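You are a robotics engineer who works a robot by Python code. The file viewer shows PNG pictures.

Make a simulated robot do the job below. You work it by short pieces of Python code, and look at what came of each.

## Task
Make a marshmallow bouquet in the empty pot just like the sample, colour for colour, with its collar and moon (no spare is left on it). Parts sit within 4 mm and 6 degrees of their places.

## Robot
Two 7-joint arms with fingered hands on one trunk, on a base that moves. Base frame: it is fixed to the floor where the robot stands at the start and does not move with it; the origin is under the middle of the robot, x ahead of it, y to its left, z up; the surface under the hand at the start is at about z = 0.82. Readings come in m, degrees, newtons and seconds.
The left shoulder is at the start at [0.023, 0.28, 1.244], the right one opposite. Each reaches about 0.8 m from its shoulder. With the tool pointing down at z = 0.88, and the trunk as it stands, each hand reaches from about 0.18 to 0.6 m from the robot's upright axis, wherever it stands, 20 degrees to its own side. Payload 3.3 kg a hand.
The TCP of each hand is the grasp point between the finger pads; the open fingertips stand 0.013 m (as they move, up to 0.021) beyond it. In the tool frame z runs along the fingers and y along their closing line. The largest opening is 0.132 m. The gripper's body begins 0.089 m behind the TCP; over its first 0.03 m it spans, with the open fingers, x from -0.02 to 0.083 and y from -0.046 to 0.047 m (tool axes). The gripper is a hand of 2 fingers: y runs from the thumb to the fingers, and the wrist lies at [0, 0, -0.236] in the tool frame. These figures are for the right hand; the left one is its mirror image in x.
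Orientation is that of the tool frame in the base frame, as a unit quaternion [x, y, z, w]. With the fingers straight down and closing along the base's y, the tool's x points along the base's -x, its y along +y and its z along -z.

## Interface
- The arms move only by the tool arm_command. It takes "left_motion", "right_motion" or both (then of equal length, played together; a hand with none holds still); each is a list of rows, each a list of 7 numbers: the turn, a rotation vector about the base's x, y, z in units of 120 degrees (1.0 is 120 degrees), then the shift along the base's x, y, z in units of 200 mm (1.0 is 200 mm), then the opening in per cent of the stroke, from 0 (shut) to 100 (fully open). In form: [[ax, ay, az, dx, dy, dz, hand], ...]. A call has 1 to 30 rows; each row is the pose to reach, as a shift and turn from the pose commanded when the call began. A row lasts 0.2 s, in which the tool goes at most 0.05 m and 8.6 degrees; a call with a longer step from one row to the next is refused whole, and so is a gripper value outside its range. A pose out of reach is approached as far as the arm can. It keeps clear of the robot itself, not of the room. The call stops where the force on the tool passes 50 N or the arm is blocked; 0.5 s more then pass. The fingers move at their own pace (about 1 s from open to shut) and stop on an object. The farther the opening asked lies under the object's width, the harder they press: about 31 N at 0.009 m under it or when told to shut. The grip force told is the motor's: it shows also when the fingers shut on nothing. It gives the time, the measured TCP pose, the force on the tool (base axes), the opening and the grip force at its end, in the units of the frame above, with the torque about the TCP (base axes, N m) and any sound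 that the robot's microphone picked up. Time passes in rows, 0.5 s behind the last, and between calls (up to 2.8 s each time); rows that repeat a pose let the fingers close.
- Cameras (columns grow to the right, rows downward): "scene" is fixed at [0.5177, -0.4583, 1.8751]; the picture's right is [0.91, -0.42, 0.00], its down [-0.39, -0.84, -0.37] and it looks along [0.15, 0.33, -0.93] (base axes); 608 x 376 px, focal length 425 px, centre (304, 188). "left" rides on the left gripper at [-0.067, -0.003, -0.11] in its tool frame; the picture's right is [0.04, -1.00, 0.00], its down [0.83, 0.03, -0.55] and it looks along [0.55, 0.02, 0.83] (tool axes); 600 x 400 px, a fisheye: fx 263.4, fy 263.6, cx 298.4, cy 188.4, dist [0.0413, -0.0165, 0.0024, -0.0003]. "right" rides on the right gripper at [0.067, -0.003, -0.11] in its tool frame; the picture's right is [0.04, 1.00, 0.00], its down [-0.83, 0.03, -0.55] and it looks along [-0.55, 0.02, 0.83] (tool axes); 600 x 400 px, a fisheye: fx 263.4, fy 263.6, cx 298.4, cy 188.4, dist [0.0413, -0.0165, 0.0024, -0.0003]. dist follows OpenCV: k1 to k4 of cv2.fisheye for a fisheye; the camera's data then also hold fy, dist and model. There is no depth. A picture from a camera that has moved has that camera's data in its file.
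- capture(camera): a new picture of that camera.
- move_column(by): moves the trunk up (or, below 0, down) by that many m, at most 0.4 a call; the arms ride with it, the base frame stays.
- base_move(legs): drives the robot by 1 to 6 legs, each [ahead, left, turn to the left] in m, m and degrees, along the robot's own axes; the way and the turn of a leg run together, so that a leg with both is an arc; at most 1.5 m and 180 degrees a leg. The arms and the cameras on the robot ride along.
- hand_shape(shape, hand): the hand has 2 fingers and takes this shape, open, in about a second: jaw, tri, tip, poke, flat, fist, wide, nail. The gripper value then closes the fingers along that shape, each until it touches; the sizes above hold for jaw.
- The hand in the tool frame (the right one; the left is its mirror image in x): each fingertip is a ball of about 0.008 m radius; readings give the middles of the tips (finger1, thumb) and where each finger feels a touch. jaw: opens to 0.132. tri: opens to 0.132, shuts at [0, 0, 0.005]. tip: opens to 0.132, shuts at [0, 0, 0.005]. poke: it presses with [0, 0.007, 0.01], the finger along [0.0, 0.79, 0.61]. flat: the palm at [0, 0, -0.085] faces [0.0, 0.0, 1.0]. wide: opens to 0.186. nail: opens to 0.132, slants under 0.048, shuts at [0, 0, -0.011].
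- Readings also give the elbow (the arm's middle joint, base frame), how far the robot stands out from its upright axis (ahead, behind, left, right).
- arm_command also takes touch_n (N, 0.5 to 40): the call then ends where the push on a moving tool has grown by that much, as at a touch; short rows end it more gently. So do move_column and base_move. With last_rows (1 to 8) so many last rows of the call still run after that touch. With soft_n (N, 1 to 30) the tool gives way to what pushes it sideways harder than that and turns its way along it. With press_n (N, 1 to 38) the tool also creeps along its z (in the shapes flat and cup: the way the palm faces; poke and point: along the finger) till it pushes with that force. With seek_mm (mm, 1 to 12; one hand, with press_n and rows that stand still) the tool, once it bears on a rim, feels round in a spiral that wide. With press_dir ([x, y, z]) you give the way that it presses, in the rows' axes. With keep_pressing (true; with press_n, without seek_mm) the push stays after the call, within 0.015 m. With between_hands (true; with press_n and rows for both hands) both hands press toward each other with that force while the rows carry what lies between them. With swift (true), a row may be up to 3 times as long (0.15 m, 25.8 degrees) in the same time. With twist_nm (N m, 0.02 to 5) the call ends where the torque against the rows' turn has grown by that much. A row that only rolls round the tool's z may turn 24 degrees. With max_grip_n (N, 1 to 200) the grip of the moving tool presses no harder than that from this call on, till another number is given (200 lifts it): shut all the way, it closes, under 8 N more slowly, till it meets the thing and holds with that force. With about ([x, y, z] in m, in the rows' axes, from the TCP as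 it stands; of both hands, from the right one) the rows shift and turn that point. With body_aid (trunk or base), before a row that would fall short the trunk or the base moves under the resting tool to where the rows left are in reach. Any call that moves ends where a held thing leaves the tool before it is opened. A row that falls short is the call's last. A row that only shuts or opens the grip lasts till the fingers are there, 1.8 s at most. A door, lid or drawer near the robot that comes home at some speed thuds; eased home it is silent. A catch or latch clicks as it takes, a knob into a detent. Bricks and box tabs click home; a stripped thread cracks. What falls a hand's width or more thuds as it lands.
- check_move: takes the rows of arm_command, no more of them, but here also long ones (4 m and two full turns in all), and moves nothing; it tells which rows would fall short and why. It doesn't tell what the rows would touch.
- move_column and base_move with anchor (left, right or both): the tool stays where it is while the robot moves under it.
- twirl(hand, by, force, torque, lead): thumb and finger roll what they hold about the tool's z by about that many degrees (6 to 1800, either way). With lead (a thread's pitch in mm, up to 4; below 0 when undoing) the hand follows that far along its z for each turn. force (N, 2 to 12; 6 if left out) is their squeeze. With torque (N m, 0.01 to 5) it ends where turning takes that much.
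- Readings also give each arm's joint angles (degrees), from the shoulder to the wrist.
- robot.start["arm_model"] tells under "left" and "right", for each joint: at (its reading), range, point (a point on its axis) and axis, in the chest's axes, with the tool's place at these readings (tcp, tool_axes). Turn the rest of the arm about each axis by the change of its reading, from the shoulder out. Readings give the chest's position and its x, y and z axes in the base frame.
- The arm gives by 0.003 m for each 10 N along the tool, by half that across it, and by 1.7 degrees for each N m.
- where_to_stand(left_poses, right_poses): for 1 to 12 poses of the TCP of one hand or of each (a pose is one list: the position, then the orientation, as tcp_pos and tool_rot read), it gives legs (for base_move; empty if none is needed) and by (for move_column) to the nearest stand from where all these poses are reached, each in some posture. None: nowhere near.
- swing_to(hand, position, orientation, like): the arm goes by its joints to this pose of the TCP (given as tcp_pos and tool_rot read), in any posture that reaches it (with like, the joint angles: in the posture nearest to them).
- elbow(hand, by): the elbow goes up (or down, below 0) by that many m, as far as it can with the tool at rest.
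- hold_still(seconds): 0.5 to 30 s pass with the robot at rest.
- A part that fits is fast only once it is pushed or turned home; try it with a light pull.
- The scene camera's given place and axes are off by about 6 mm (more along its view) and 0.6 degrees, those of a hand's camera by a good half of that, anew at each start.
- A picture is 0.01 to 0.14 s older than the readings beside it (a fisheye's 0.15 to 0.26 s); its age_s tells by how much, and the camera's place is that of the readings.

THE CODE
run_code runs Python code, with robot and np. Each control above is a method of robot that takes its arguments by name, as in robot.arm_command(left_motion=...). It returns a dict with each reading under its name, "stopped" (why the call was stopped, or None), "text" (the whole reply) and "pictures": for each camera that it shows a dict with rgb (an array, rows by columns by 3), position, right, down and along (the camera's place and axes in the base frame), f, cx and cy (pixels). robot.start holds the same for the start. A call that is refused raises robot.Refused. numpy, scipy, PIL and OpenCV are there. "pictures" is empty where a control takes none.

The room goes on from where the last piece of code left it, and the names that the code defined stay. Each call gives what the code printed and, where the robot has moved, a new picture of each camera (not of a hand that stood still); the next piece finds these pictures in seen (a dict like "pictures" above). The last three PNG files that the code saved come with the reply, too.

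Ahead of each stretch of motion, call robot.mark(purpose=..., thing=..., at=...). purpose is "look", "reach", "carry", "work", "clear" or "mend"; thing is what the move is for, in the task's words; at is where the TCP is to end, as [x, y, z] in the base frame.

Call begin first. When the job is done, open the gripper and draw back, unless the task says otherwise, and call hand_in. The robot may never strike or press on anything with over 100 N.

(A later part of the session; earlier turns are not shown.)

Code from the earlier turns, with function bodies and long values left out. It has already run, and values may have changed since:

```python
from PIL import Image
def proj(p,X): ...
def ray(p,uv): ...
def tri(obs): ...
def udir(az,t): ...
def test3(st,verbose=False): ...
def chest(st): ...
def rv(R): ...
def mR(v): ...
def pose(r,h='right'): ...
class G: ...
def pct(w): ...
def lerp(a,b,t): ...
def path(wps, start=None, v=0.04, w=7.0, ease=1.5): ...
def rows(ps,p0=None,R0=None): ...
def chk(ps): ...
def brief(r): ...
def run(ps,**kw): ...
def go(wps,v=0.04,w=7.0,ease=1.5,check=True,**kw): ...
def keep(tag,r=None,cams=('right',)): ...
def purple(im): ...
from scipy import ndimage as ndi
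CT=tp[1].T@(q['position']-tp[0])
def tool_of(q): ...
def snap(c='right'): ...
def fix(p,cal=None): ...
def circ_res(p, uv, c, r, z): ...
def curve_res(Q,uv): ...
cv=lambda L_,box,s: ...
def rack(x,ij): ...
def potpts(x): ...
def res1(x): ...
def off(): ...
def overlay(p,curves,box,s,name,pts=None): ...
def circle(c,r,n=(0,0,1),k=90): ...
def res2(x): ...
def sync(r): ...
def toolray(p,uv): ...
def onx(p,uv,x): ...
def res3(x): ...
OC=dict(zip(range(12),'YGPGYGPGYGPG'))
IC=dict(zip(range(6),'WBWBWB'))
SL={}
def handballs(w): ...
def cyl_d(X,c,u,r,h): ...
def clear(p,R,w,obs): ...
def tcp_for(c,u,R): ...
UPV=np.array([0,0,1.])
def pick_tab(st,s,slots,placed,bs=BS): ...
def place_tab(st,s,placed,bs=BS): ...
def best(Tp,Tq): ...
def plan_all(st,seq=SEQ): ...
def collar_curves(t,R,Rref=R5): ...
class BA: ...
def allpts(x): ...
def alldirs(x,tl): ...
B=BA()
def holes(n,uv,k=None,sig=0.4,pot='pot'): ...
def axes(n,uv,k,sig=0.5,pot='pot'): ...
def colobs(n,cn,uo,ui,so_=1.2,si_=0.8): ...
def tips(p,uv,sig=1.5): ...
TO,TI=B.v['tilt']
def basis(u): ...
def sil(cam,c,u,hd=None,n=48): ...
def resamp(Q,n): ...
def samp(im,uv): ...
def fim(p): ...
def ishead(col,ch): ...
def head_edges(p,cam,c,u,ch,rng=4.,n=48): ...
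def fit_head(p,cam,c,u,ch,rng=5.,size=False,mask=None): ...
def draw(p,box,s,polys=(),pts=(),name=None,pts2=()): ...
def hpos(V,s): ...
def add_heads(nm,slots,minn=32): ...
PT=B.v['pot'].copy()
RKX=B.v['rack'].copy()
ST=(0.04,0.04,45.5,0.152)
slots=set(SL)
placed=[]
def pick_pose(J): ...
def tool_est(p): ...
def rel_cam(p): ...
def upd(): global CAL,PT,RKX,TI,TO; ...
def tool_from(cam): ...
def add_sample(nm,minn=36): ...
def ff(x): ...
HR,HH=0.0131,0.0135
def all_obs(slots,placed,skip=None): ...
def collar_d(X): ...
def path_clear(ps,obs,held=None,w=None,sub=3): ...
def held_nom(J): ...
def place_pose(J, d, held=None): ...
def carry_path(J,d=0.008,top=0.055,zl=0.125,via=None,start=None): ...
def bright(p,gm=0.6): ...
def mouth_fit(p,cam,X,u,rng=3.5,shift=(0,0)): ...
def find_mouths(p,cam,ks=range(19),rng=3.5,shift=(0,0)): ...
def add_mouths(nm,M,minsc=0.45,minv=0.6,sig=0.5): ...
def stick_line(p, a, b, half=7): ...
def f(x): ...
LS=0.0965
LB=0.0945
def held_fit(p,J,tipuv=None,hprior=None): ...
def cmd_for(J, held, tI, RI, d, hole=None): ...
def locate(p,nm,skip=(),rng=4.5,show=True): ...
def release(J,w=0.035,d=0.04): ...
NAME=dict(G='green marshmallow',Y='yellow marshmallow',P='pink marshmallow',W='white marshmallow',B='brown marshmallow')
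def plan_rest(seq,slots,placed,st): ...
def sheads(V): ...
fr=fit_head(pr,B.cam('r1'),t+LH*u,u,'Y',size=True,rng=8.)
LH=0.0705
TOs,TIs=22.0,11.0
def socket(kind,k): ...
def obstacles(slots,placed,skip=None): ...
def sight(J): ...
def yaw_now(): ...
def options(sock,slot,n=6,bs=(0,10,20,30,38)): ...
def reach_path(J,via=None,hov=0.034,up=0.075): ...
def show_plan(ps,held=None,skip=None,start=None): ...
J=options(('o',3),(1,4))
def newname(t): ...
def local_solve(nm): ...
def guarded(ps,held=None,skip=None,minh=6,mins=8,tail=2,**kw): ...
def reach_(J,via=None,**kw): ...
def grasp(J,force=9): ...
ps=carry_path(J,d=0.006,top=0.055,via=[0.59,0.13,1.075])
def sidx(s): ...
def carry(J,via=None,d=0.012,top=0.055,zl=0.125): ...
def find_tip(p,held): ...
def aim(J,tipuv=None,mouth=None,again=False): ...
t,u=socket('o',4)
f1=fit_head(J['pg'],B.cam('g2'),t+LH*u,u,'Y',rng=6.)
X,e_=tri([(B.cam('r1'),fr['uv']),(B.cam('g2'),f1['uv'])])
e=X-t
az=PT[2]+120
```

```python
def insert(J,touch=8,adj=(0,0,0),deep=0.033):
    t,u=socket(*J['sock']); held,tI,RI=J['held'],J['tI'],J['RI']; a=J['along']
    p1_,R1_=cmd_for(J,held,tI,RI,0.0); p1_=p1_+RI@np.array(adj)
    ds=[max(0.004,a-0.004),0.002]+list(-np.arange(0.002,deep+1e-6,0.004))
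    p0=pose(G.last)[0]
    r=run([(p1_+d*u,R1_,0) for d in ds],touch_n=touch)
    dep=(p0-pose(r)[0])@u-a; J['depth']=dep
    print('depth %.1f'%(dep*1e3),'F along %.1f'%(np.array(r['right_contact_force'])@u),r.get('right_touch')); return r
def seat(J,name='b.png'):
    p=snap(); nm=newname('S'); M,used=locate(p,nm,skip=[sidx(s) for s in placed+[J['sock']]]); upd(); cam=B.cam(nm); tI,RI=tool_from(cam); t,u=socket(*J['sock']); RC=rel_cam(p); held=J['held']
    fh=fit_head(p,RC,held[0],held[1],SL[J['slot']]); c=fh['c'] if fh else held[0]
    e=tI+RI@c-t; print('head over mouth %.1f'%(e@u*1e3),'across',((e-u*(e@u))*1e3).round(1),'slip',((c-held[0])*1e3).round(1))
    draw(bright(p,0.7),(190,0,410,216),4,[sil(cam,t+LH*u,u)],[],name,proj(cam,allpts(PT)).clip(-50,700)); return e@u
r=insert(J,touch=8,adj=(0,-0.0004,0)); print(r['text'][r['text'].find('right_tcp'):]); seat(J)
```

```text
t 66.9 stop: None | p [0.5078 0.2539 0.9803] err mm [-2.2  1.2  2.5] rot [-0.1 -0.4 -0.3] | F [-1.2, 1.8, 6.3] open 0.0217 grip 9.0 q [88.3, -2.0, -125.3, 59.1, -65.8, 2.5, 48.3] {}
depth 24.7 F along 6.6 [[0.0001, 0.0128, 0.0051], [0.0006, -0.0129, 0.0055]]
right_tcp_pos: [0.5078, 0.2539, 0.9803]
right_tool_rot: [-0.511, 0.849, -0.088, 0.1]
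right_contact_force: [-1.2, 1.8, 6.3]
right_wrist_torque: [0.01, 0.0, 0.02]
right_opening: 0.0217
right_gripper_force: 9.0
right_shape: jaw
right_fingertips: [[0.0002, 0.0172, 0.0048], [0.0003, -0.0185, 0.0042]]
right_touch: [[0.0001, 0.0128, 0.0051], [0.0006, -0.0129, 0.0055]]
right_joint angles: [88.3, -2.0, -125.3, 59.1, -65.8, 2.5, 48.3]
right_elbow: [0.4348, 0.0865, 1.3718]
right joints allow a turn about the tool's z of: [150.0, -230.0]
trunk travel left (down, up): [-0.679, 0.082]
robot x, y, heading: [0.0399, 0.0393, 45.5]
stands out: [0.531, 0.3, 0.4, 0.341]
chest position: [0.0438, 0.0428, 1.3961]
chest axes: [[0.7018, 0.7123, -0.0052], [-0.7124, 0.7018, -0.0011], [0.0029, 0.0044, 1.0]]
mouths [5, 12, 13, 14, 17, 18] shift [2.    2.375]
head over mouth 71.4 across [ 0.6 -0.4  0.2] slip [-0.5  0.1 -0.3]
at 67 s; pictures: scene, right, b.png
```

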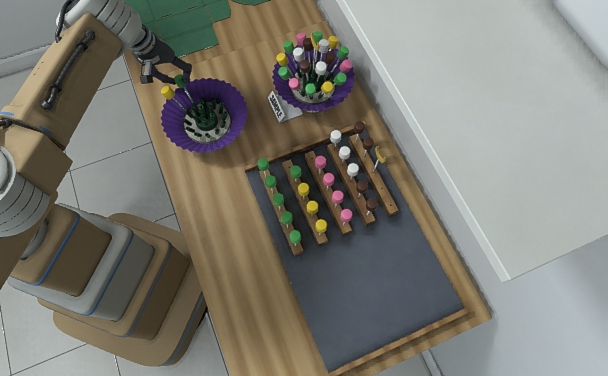

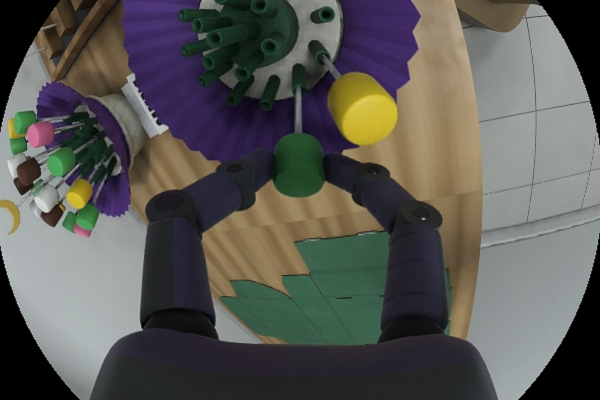

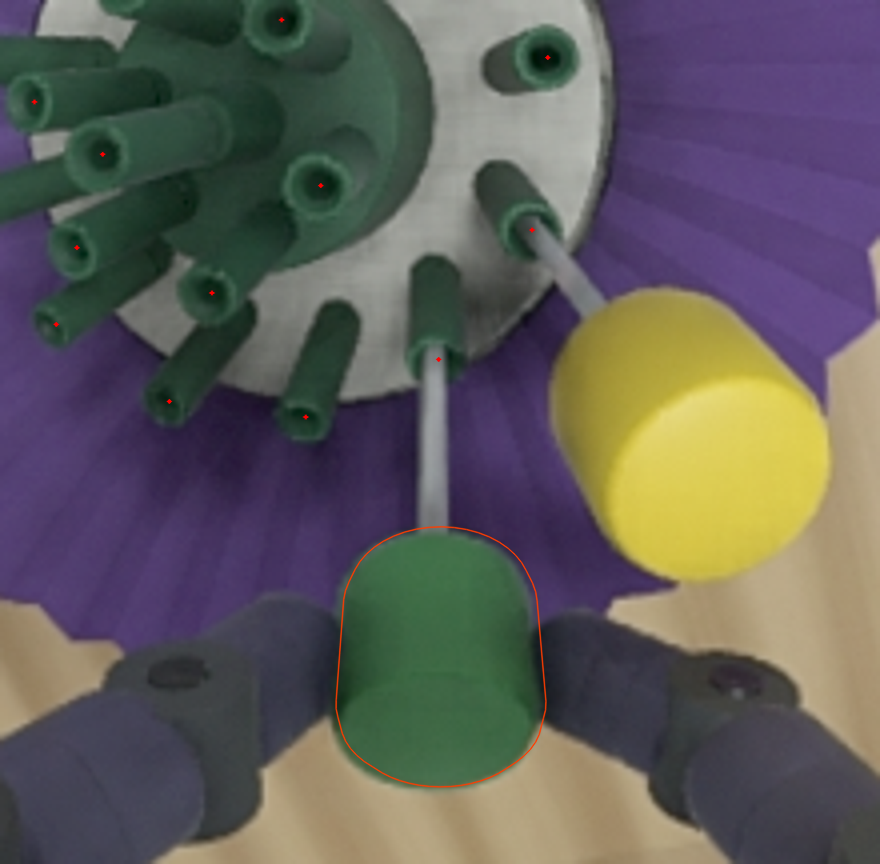

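```python
t,u=socket(*J['sock']); p0_=G.p.copy(); R0_=G.R.copy(); m0=pose(G.last)[0]
robot.mark(purpose='work',thing='green marshmallow',at=(p0_-0.002*u).tolist())
r=run([(p0_-d*u,R0_,0) for d in (0.001,0.002,0.0025,0.0025)]); print('moved',(m0-pose(r)[0])@u*1e3,'F',np.array(r['right_contact_force'])@u,r['right_touch'],[l for l in r['text'].split('\n') if 'sound' in l or 'hear' in l or 'click' in l])
seat(J,'a.png')
r=run([(p0_+d*u,R0_,0) for d in (0.0,0.003,0.0055,0.0055,0.0055)]); print('moved',(m0-pose(r)[0])@u*1e3,'F',np.array(r['right_contact_force'])@u,r['right_touch'])
seat(J,'b.png')
```

```text
t 67.8 stop: None | p [0.5099 0.2561 0.9796] err mm [-0.4  4.3  4.1] rot [ 0.  -0.4 -0.2] | F [-1.2, 3.9, 10.3] open 0.0219 grip 9.1 q [88.2, -2.0, -125.4, 58.7, -65.6, 2.5, 48.0] {}
moved 0.06890658986867693 F 11.078110594657598 [[-0.0005, 0.013, 0.0052], [0.0, -0.0129, 0.0049]] []
mouths [2, 5, 12, 13, 14, 18] shift [1.375 0.875]
head over mouth 71.3 across [ 1.   0.6 -0.1] slip [-0.9  0.1 -0.5]
t 68.9 stop: None | p [0.5092 0.2543 0.9817] err mm [-0.2 -0.3 -1.2] rot [-0.2 -0.2 -0.3] | F [-0.5, -1.2, 0.2] open 0.0224 grip 9.1 q [88.6, -2.1, -125.2, 58.8, -66.2, 2.9, 48.0] {}
moved -1.3001759083049564 F -0.19651520828811134 [[0.0002, 0.0144, 0.0047], [0.0, -0.0121, 0.004]]
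mouths [5, 12, 13, 14, 17, 18] shift [1.25 2.25]
head over mouth 73.6 across [ 0.4 -0.7  0.3] slip [-0.2  0.6 -0. ]
at 69 s; pictures: scene, a.png, b.png
```

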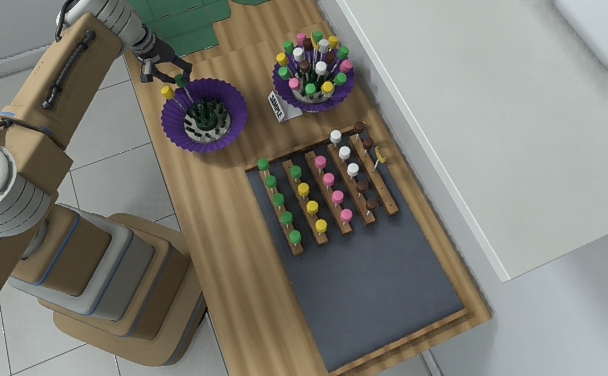

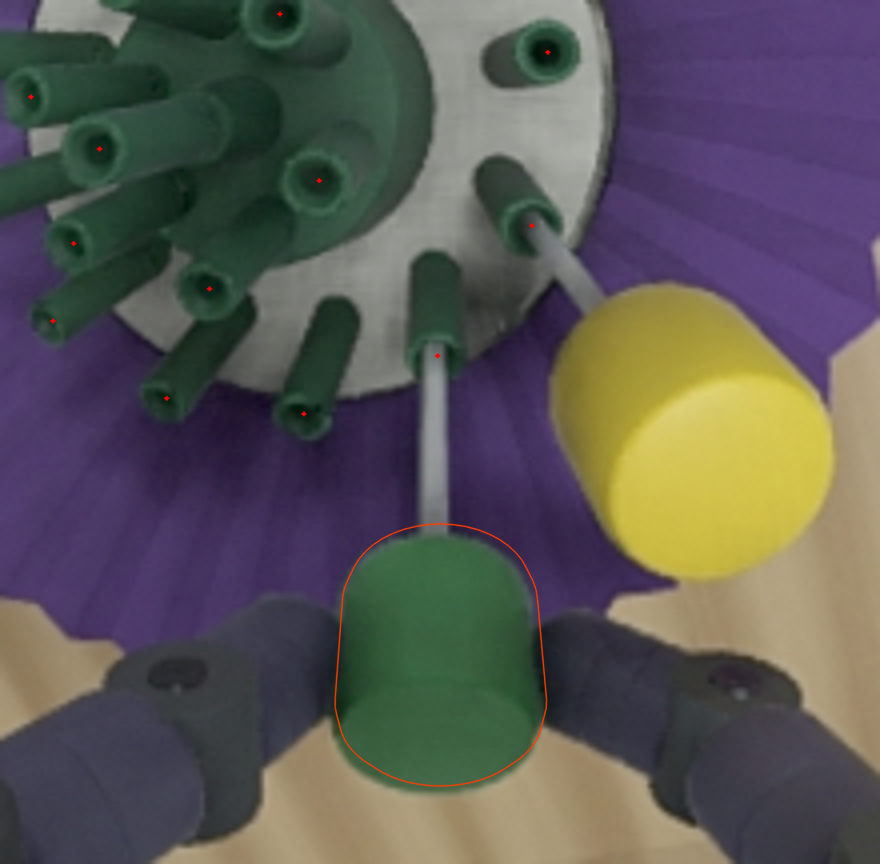

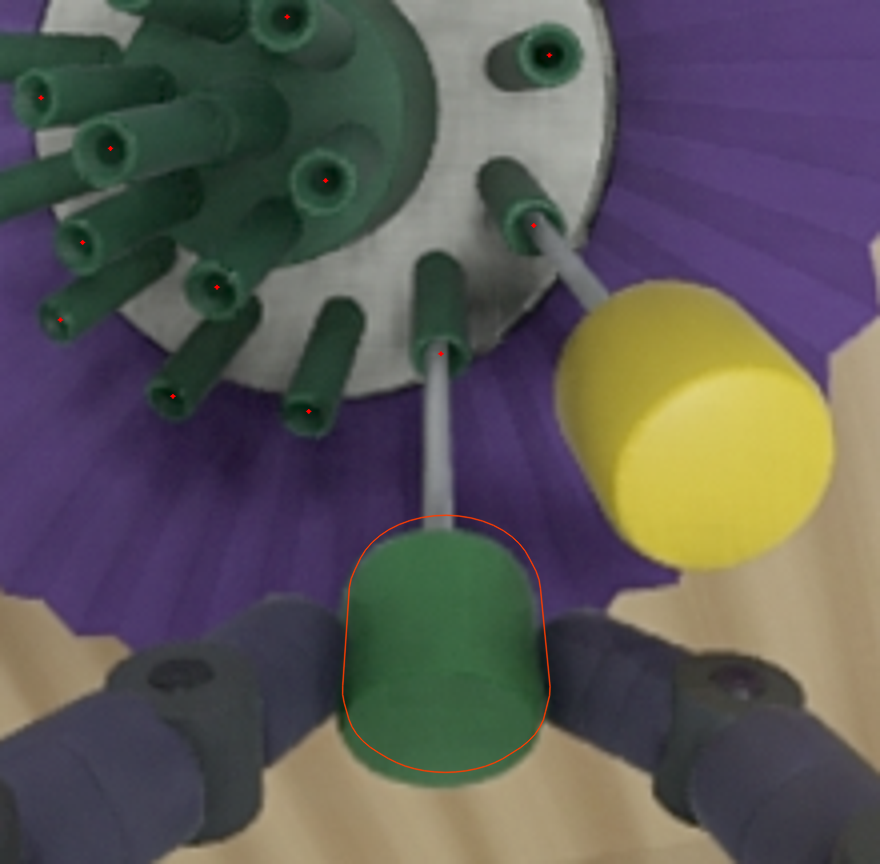

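```python
r=run([(p0_+d*u,R0_,0) for d in (0.003,0.0,-0.002,-0.004,-0.006,-0.0075,-0.0075)],max_grip_n=15); print('moved',(m0-pose(r)[0])@u*1e3,'F',np.array(r['right_contact_force'])@u,r['right_touch'],[k for k in r if 'right_' not in k and 'left_' not in k])
seat(J,'a.png')
```

```text
t 70.4 stop: None | p [0.5096 0.2536 0.9779] err mm [-1.2  3.7  7.1] rot [ 0.4 -0.4 -0.4] | F [-2.9, 6.8, 17.5] open 0.024 grip 15.3 q [88.0, -1.5, -125.1, 59.0, -65.3, 2.0, 47.9] {}
moved 2.516140908915924 F 18.972117303514302 [[-0.0003, 0.0145, 0.005], [-0.0006, -0.0117, 0.0044]] ['stopped', 'text', 't', "right joints allow a turn about the tool's z of", 'trunk travel left (down, up)', 'robot x, y, heading', 'stands out', 'chest position', 'chest axes', 'pictures']
mouths [2, 5, 13, 14, 17, 18] shift [2.25 0.  ]
head over mouth 71.2 across [ 0.3  1.6 -0.6] slip [-1.4  1.  -0.8]
at 70 s; pictures: scene, right, a.png
```

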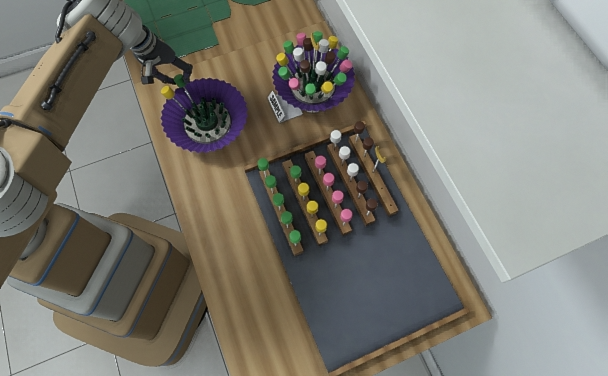

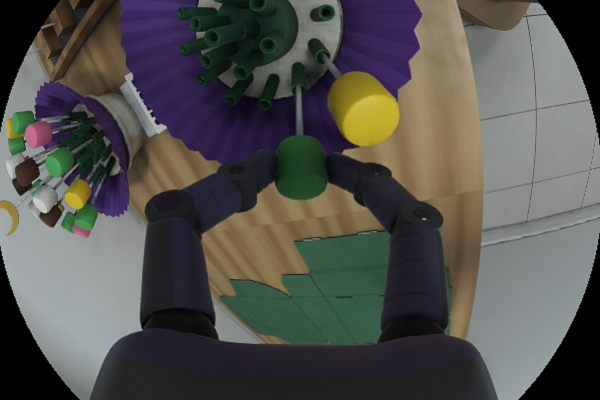

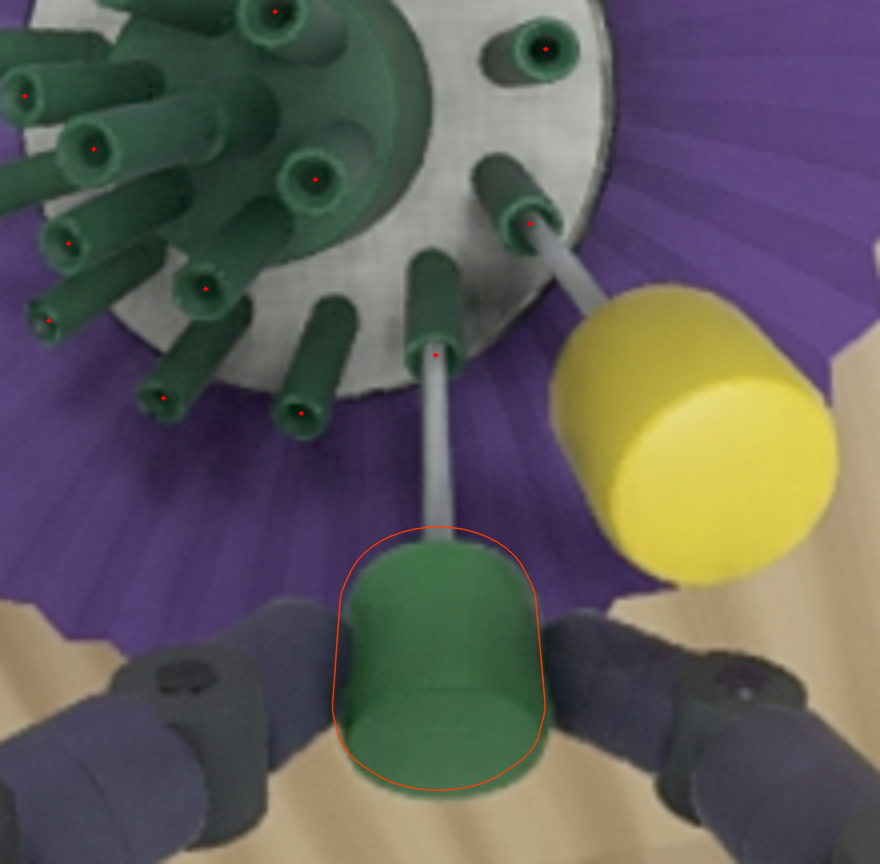

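```python
def release(J,w=0.035,d=0.04,ease=0.0):
    t,u=socket(*J['sock']); p0,R0=G.p+ease*u,G.R.copy(); g=pct(w)
    robot.mark(purpose='clear',thing=NAME[SL[J['slot']]] if J['slot'] in SL else 'moon',at=(p0+d*u).tolist())
    ps=([(G.p+ease/2*u,R0,0),(p0,R0,0)] if ease else [])+[(p0,R0,g)]+path([(p0+d*u,R0,g)],start=(p0,R0,g),v=0.018)
    r=run(ps); slots.discard(J['slot']); placed.append(J['sock']); return r
def after(J,name='a.png'):
    p=snap(); nm=newname('R'); M,used=locate(p,nm,skip=[sidx(s) for s in placed],show=False); upd(); cam=B.cam(nm); t,u=socket(*J['sock']); k=sidx(J['sock'])
    f=fit_head(p,cam,t+LH*u,u,SL[J['slot']],rng=9.)
    if f:
        d=ray(cam,f['uv'])[0]; X=cam['position']+d*((LH-(cam['position']-t)@u)/(d@u)); e=X-t; az=np.degrees(np.arctan2(u[1],u[0]))
        print('rests: outward %.1f tangent %.1f'%(e@np.cross(udir(az+90,90),u)*1e3,e@udir(az+90,90)*1e3),f['n'])
    REST.append((nm,list(placed)))
    draw(bright(p,0.7),(150,0,450,216),3.6,[sil(cam,socket(*s)[0]+LH*socket(*s)[1],socket(*s)[1]) for s in placed],[],name)
REST=[]
r=release(J,ease=0.0095); after(J)
J=options(('o',2),(2,3))
```

```text
t 72.9 stop: None | p [0.5067 0.2672 1.0169] err mm [ 1.  -0.6  0.2] rot [-0.1 -0.3 -0.3] | F [1.3, 0.4, 0.2] open 0.036 grip 0.1 q [92.3, -3.4, -122.8, 58.3, -70.1, 5.4, 47.5] {}
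rests: outward 5.0 tangent -1.3 37
('o', 2) (2, 3) [85.2, 30.0, 230.0, 210.0, 24.0, 13.0, 5.8, 6.5, 11.5]
('o', 2) (2, 3) [83.6, 30.0, 240.0, 210.0, 23.0, 13.0, 4.8, 6.5, 11.5]
('o', 2) (2, 3) [81.5, 30.0, 260.0, 210.0, 23.0, 13.0, 4.7, 6.5, 11.5]
('o', 2) (2, 3) [80.5, 30.0, 250.0, 210.0, 22.0, 13.0, 3.5, 6.5, 11.5]
('o', 2) (2, 3) [79.1, 30.0, 150.0, 210.0, 18.0, 13.0, 8.1, 6.5, 11.5]
('o', 2) (2, 3) [77.1, 30.0, 140.0, 210.0, 16.0, 13.0, 12.3, 6.5, 11.5]
at 73 s; pictures: scene, right, a.png
```

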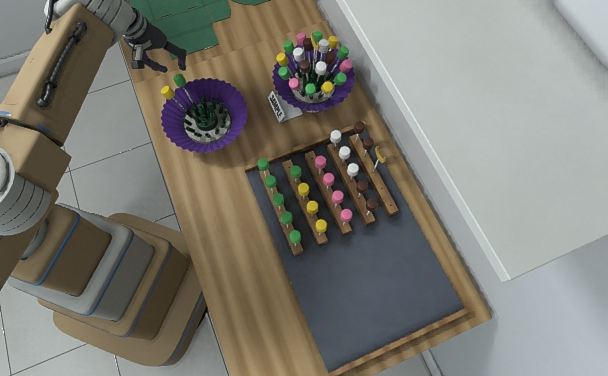

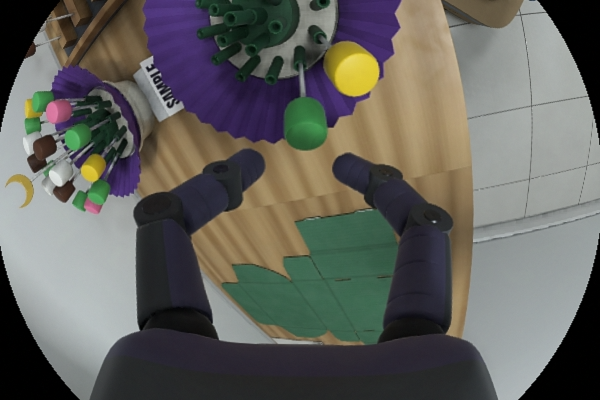

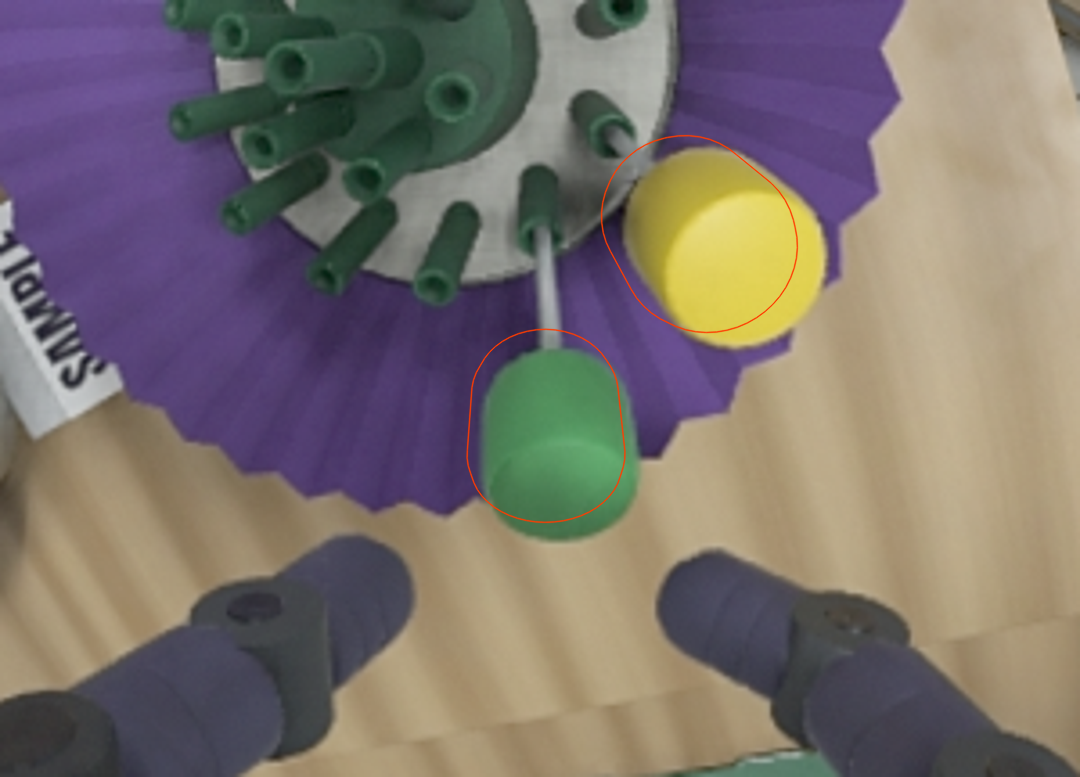

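```python
def auto_via(pa,pb,z): 
    v=pa+(pb-pa)*0.62; return [v[0],v[1],z]
def precheck(J,rvia=None,cvia=None,**kw):
    c,R,pg=pick_pose(J); a=reach_path(J,rvia); st=(pg,R,0); b=carry_path(J,d=0.012,via=cvia,start=st,**kw); pe,Re=place_pose(J,-0.028)
    show_plan(a); show_plan(b,held_nom(J),J['slot'],st)
    ps=a[1::2]+[a[-1],st]+b[1::2]+[b[-1],(pe,Re,0),(place_pose(J,0.02)[0],Re,0)]
    t=chk(ps); print(len(ps),t); return 'every row' in t
def fetch(J,rvia=None,cvia=None,**kw):
    if not precheck(J,rvia,cvia,**kw): return
    reach_(J,rvia); grasp(J); carry(J,via=cvia,**kw); aim(J)
fetch(J,rvia=[(0.15,[0.535,0.215,1.05])],cvia=[0.63,0.12,1.07])
```

```text
13 rows; hand [21, 23, 39, 70, 75, 91, 89, 86, 72, 56, 40, 23, 18] 
18 rows; hand [6, 11, 20, 33, 57, 90, 99, 99, 99, 99, 99, 99, 96, 74, 64, 48, 34, 30] stick [20, 20, 21, 30, 31, 36, 40, 47, 66, 64, 44, 43, 42, 33, 33, 26, 26, 26]
20 every row is in reach
13 rows; hand [21, 23, 39, 70, 75, 91, 89, 86, 72, 56, 40, 23, 18] 
t 76.3 stop: None | p [ 0.7448 -0.0801  0.966 ] err mm [-0.6  1.5 -0.1] rot [-0.  -0.2 -0.2] | F [0.3, 0.2, 0.1] open 0.0399 grip 0.2 q [80.8, 77.2, -124.3, 78.8, -16.4, 4.7, 2.7] {}
heads 6 target n 43 resid px [-0.08  0.12] tool-cmd [-0.7 -1.   0.4]
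t 78.9 stop: None | p [ 0.7466 -0.0793  0.9292] err mm [ 0.6  0.8 -2.1] rot [-0.  -0.2 -0.2] | F [-0.3, 0.2, 0.5] open 0.0246 grip 8.9 q [72.1, 71.8, -124.3, 71.9, -8.4, 6.4, 5.7] {}
touch [[0.0006, 0.0122, 0.004], [0.0001, -0.0146, 0.0042]]
18 rows; hand [6, 11, 20, 33, 57, 89, 99, 99, 99, 99, 99, 99, 95, 74, 64, 48, 34, 30] stick [21, 21, 22, 31, 32, 37, 40, 48, 66, 64, 44, 42, 42, 34, 34, 26, 26, 26]
t 83.2 stop: None | p [0.5551 0.272  1.0148] err mm [0.2 3.4 0.5] rot [-0.  -0.1 -0.3] | F [-0.6, 0.0, -0.1] open 0.0232 grip 9.3 q [86.3, -9.5, -123.1, 34.5, -73.9, 3.8, 59.9] {}
mouths [2, 12, 13] shift [ 0.75 -0.25]
held: head [ 1.1 -0.5  5.5] turn [ 1.4 -0.1] n 38 35
tip [298.43  53.27] 7.05
held: head [ 1.1 -0.5  5.5] turn [1.4 0.8] n 38 35
tool-cmd [0.8 2.9 0.8] tip along 13.4 across(tool) [-0.8 -0.6  0.5] mouth resid [0.37 0.27]
at 83 s; pictures: scene, right, a.png
```

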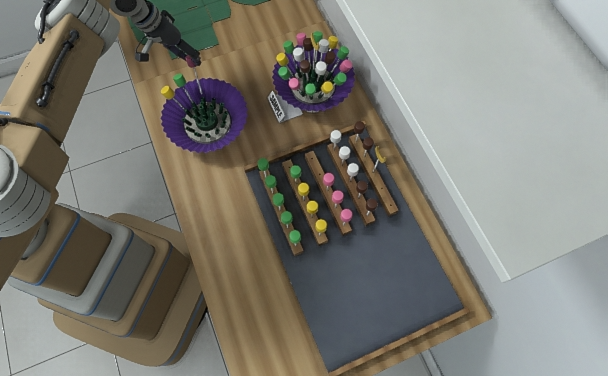

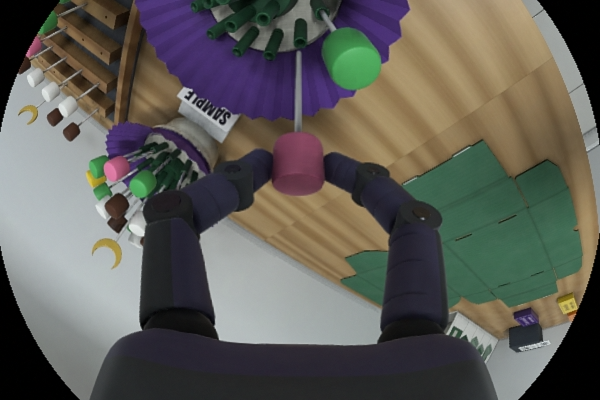

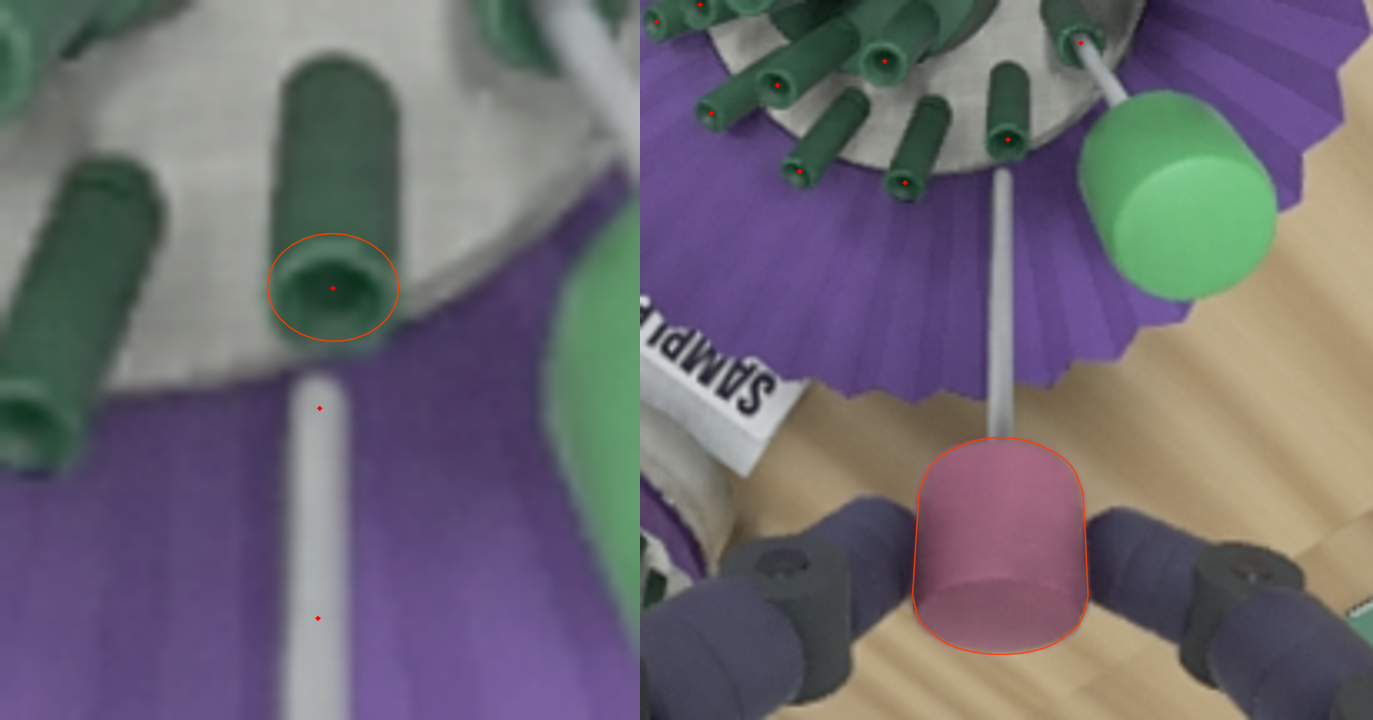

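```python
def put(J,adj=(0,0,0),w=0.035,d=0.04):
    r=insert(J,touch=3.5,adj=adj); h=seat(J)
    if not (J['depth']>0.021 and 0.067<h<0.0738): print('NOT SEATED'); return False
    F=np.array(r['right_contact_force'])@socket(*J['sock'])[1]
    release(J,w=w,d=d); after(J); return True
if put(J): J=options(('o',1),(1,3))
```

```text
t 86.0 stop: stopped in row 10 (right hand): the force on the tool changed by as much as was asked; the commanded pose now lies on the row's line, as far along as the tool got | p [0.5508 0.2549 0.9779] err mm [0. 0. 0.] rot [0. 0. 0.] | F [-0.2, 0.2, 1.0] open 0.0231 grip 8.5 q [83.3, -3.7, -120.1, 44.7, -70.8, -4.3, 64.9] {}
depth 27.4 F along 1.0 [[-0.0001, 0.0136, 0.0045], [-0.0004, -0.0132, 0.0036]]
mouths [12, 13, 14, 18] shift [ 1.25 -0.75]
head over mouth 70.3 across [-1.1 -0.2  0.2] slip [-0.2  0.1 -0.1]
t 88.9 stop: None | p [0.5541 0.2664 1.0141] err mm [-0.4 -3.  -0.9] rot [0. 0. 0.] | F [-0.7, 0.9, 0.5] open 0.035 grip 0.0 q [87.1, -4.9, -118.6, 43.2, -74.3, -1.8, 63.2] {}
rests: outward 5.1 tangent -1.5 36
('o', 1) (1, 3) [94.1, 38.0, 280.0, 270.0, 20.0, 25.0, 13.4, 7.0, 22.6]
('o', 1) (1, 3) [93.9, 38.0, 270.0, 270.0, 20.0, 25.0, 8.1, 7.0, 22.6]
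('o', 1) (1, 3) [87.6, 38.0, 280.0, 280.0, 20.0, 13.0, 13.4, 11.1, 22.1]
('o', 1) (1, 3) [86.3, 38.0, 270.0, 280.0, 20.0, 13.0, 8.1, 11.1, 22.1]
('o', 1) (1, 3) [86.0, 38.0, 280.0, 260.0, 20.0, 34.0, 13.4, 3.3, 23.1]
('o', 1) (1, 3) [85.9, 38.0, 270.0, 260.0, 20.0, 34.0, 8.1, 3.3, 23.1]
at 89 s; pictures: scene, right, b.png, a.png
```

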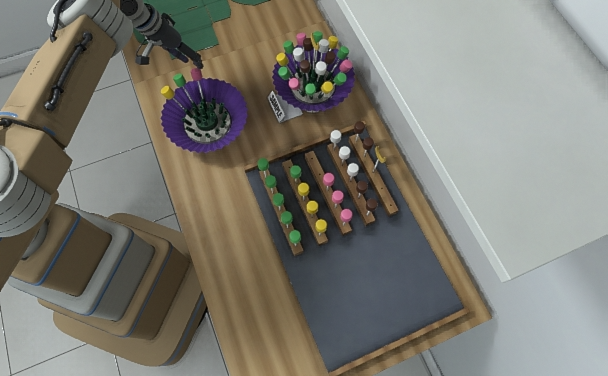

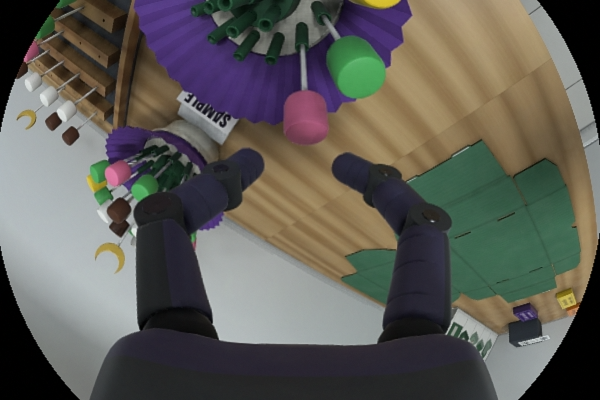

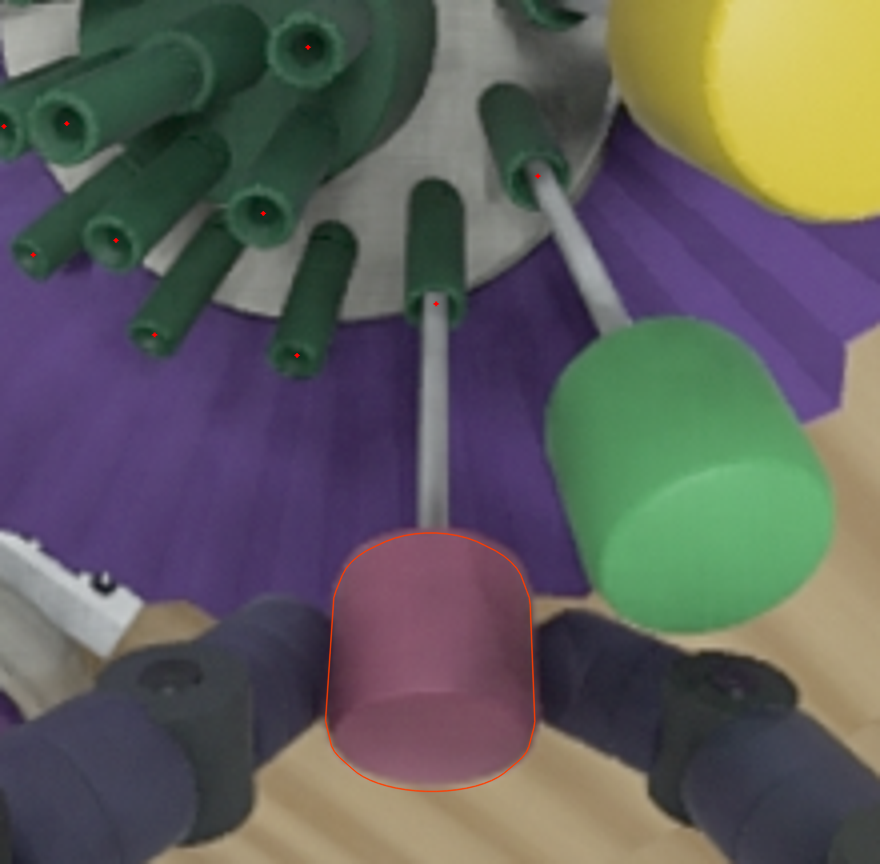

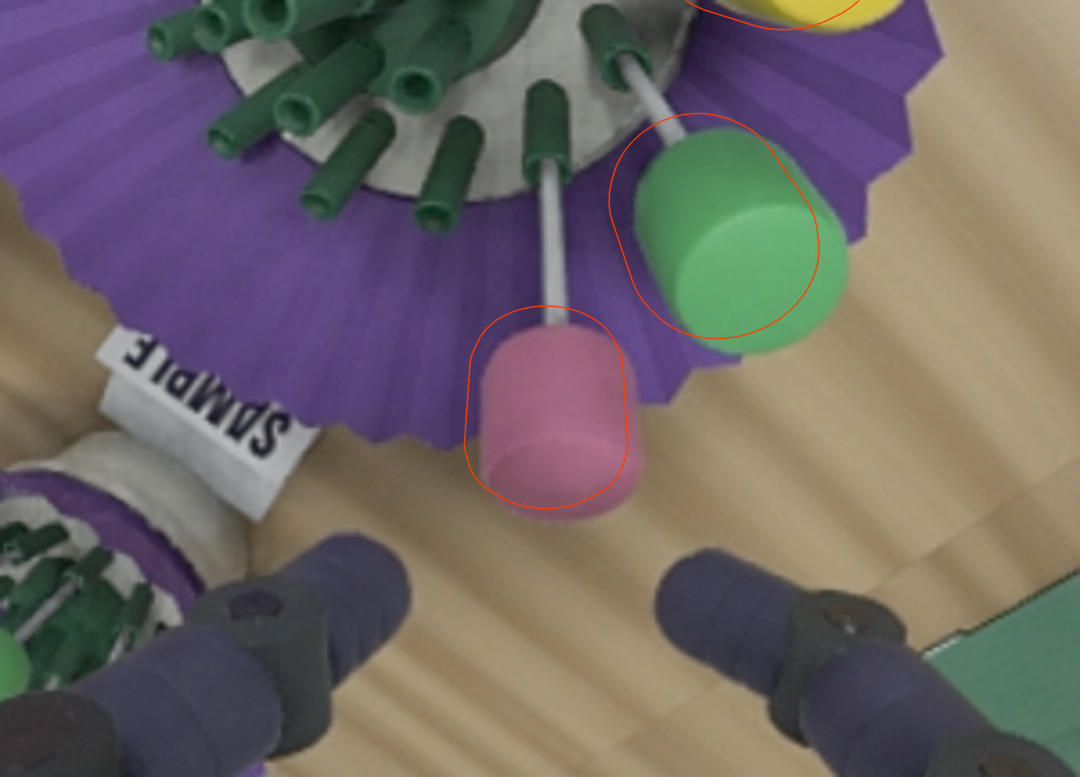

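```python
J.update(y1=270)
fetch(J,rvia=[(0.15,[0.575,0.21,1.05])],cvia=[0.635,0.10,1.065])
```

```text
13 rows; hand [20, 22, 35, 62, 82, 93, 90, 76, 62, 57, 39, 23, 18] 
17 rows; hand [14, 16, 23, 34, 55, 84, 99, 99, 99, 99, 94, 92, 83, 64, 44, 30, 25] stick [20, 20, 21, 28, 32, 35, 36, 30, 38, 45, 38, 42, 41, 35, 26, 26, 26]
19 every row is in reach
13 rows; hand [20, 22, 35, 62, 82, 93, 90, 76, 62, 57, 39, 23, 18] 
t 92.7 stop: None | p [ 0.6789 -0.0833  0.9668] err mm [-1.5 -2.4  0.8] rot [ 0.   0.5 -0.1] | F [-0.5, -0.2, -0.1] open 0.0385 grip 0.2 q [71.6, 78.4, -123.2, 68.6, -7.7, 38.2, -32.5] {}
heads 5 target n 37 resid px [0.21 0.15] tool-cmd [-2.6 -4.2  1.4]
t 95.3 stop: None | p [ 0.6828 -0.079   0.9305] err mm [-0.  -2.8  0.6] rot [ 0.   0.5 -0.1] | F [-0.1, -1.0, 0.6] open 0.0228 grip 9.2 q [59.6, 71.3, -119.4, 59.1, 2.2, 40.3, -27.0] {}
touch [[0.001, 0.0118, 0.0039], [0.0006, -0.0136, 0.0042]]
17 rows; hand [13, 16, 23, 34, 54, 82, 99, 99, 99, 98, 93, 92, 82, 63, 44, 30, 25] stick [25, 25, 25, 31, 37, 40, 36, 32, 39, 44, 38, 43, 41, 35, 26, 26, 26]
t 99.7 stop: None | p [0.6002 0.2392 1.0135] err mm [-0.3 -3.1 -0.6] rot [-0.1  0.5  0.1] | F [-0.9, 0.4, 0.0] open 0.0216 grip 8.9 q [85.0, 25.9, -114.8, 45.8, -47.2, 34.9, -7.1] {}
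mouths [1, 13, 14] shift [ 1.25 -1.75]
held: head [ 1.3 -0.9  4.8] turn [-0.8 -0. ] n 31 40
tip [303.1   37.03] 10.43
held: head [ 1.4 -0.9  4.7] turn [-0.7  1.7] n 31 40
tool-cmd [ 0.1 -2.9  1.2] tip along 12.3 across(tool) [ 4.7  1.  -3.7] mouth resid [0.16 0.31]
at 100 s; pictures: scene, right, a.png
```

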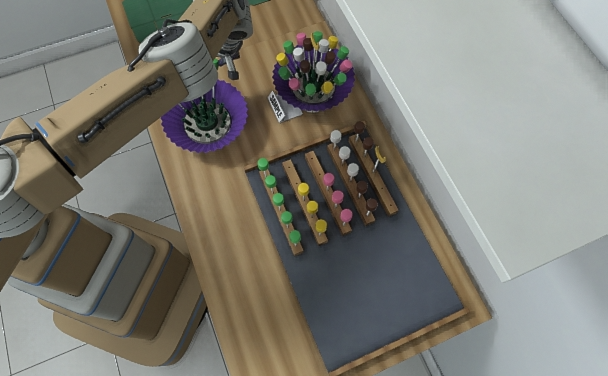

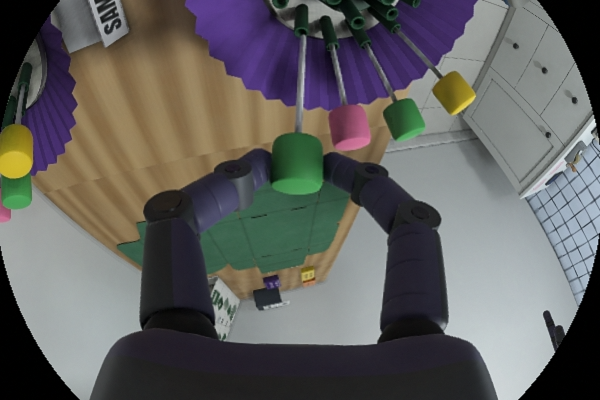

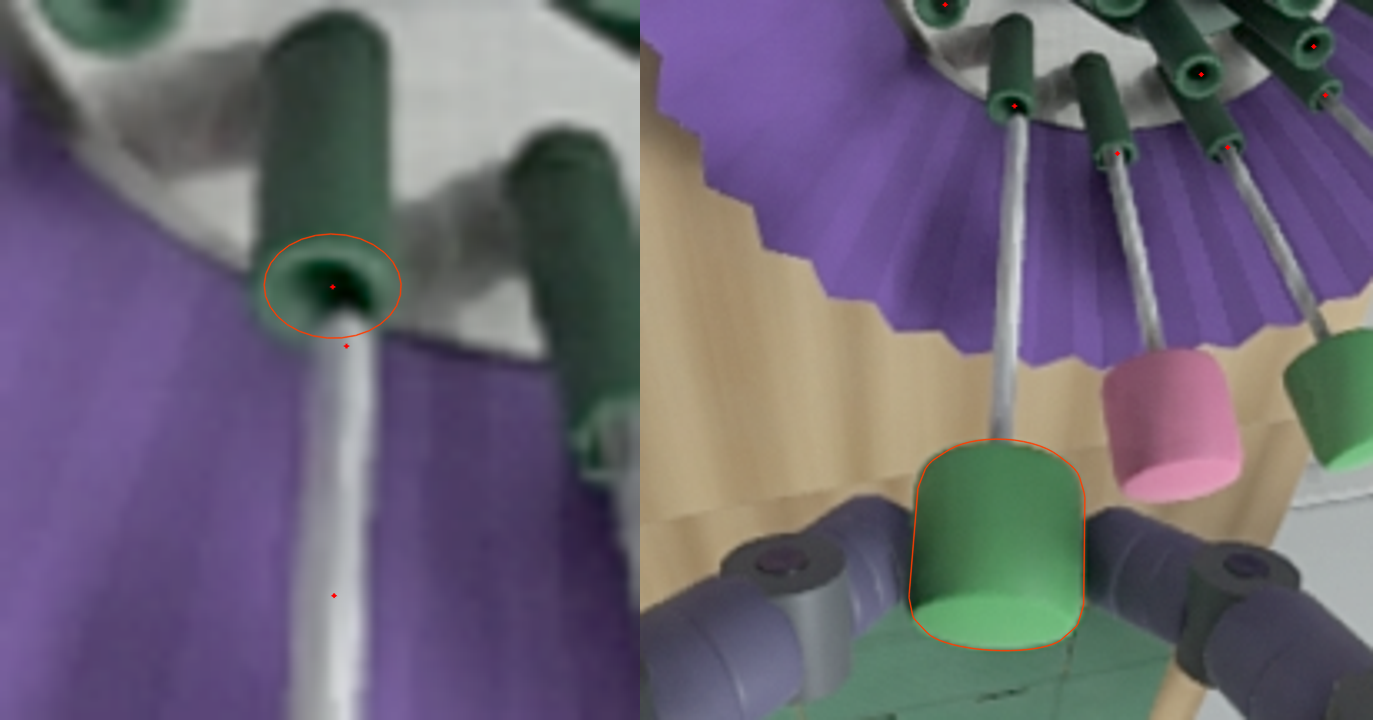

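```python
LB=0.0952; LS=0.0972
aim(J,again=True)
if put(J,adj=(0,-0.0005,0)): J=options(('o',0),(1,2))
```

```text
held: head [ 1.3 -0.9  4.8] turn [-0.8 -0. ] n 31 40
tip [303.1   37.02] 10.43
held: head [ 1.4 -0.9  4.8] turn [-0.7  1.3] n 31 40
tool-cmd [ 0.1 -2.9  1.2] tip along 11.6 across(tool) [ 4.3  1.  -3.3] mouth resid [0.16 0.31]
t 102.5 stop: stopped in row 10 (right hand): the force on the tool changed by as much as was asked; the commanded pose now lies on the row's line, as far along as the tool got | p [0.5907 0.2317 0.9797] err mm [0. 0. 0.] rot [0. 0. 0.] | F [0.1, 0.4, 1.4] open 0.0217 grip 8.8 q [80.0, 29.2, -111.4, 51.1, -42.9, 27.9, -7.3] {}
depth 24.2 F along 1.4 [[0.0011, 0.0118, 0.0046], [0.0008, -0.0144, 0.0033]]
mouths [0, 12, 13, 14, 15, 18] shift [0.75 1.5 ]
head over mouth 70.7 across [ 0.3 -0.6  0.1] slip [-0.2 -0.1 -0.1]
t 104.6 stop: None | p [0.5994 0.2438 1.0162] err mm [-1.8  1.4 -0.6] rot [ 0.1 -0.1 -0. ] | F [0.2, -0.3, 0.1] open 0.0352 grip 0.1 q [84.7, 28.0, -112.0, 49.7, -46.9, 30.9, -7.1] {}
rests: outward 6.3 tangent 1.6 31
('o', 0) (1, 2) [93.3, 30.0, 270.0, 260.0, 16.0, 26.0, 6.5, 15.4, 22.6]
('o', 0) (1, 2) [92.7, 30.0, 270.0, 250.0, 16.0, 33.0, 6.5, 11.1, 22.8]
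('o', 0) (1, 2) [91.4, 38.0, 270.0, 270.0, 15.0, 27.0, 6.9, 19.6, 21.7]
('o', 0) (1, 2) [91.3, 30.0, 290.0, 260.0, 21.0, 26.0, 3.6, 15.4, 22.6]
('o', 0) (1, 2) [90.8, 38.0, 270.0, 260.0, 15.0, 37.0, 6.9, 15.4, 21.8]
('o', 0) (1, 2) [90.7, 30.0, 290.0, 250.0, 21.0, 33.0, 3.6, 11.1, 22.8]
at 105 s; pictures: scene, right, b.png, a.png
```

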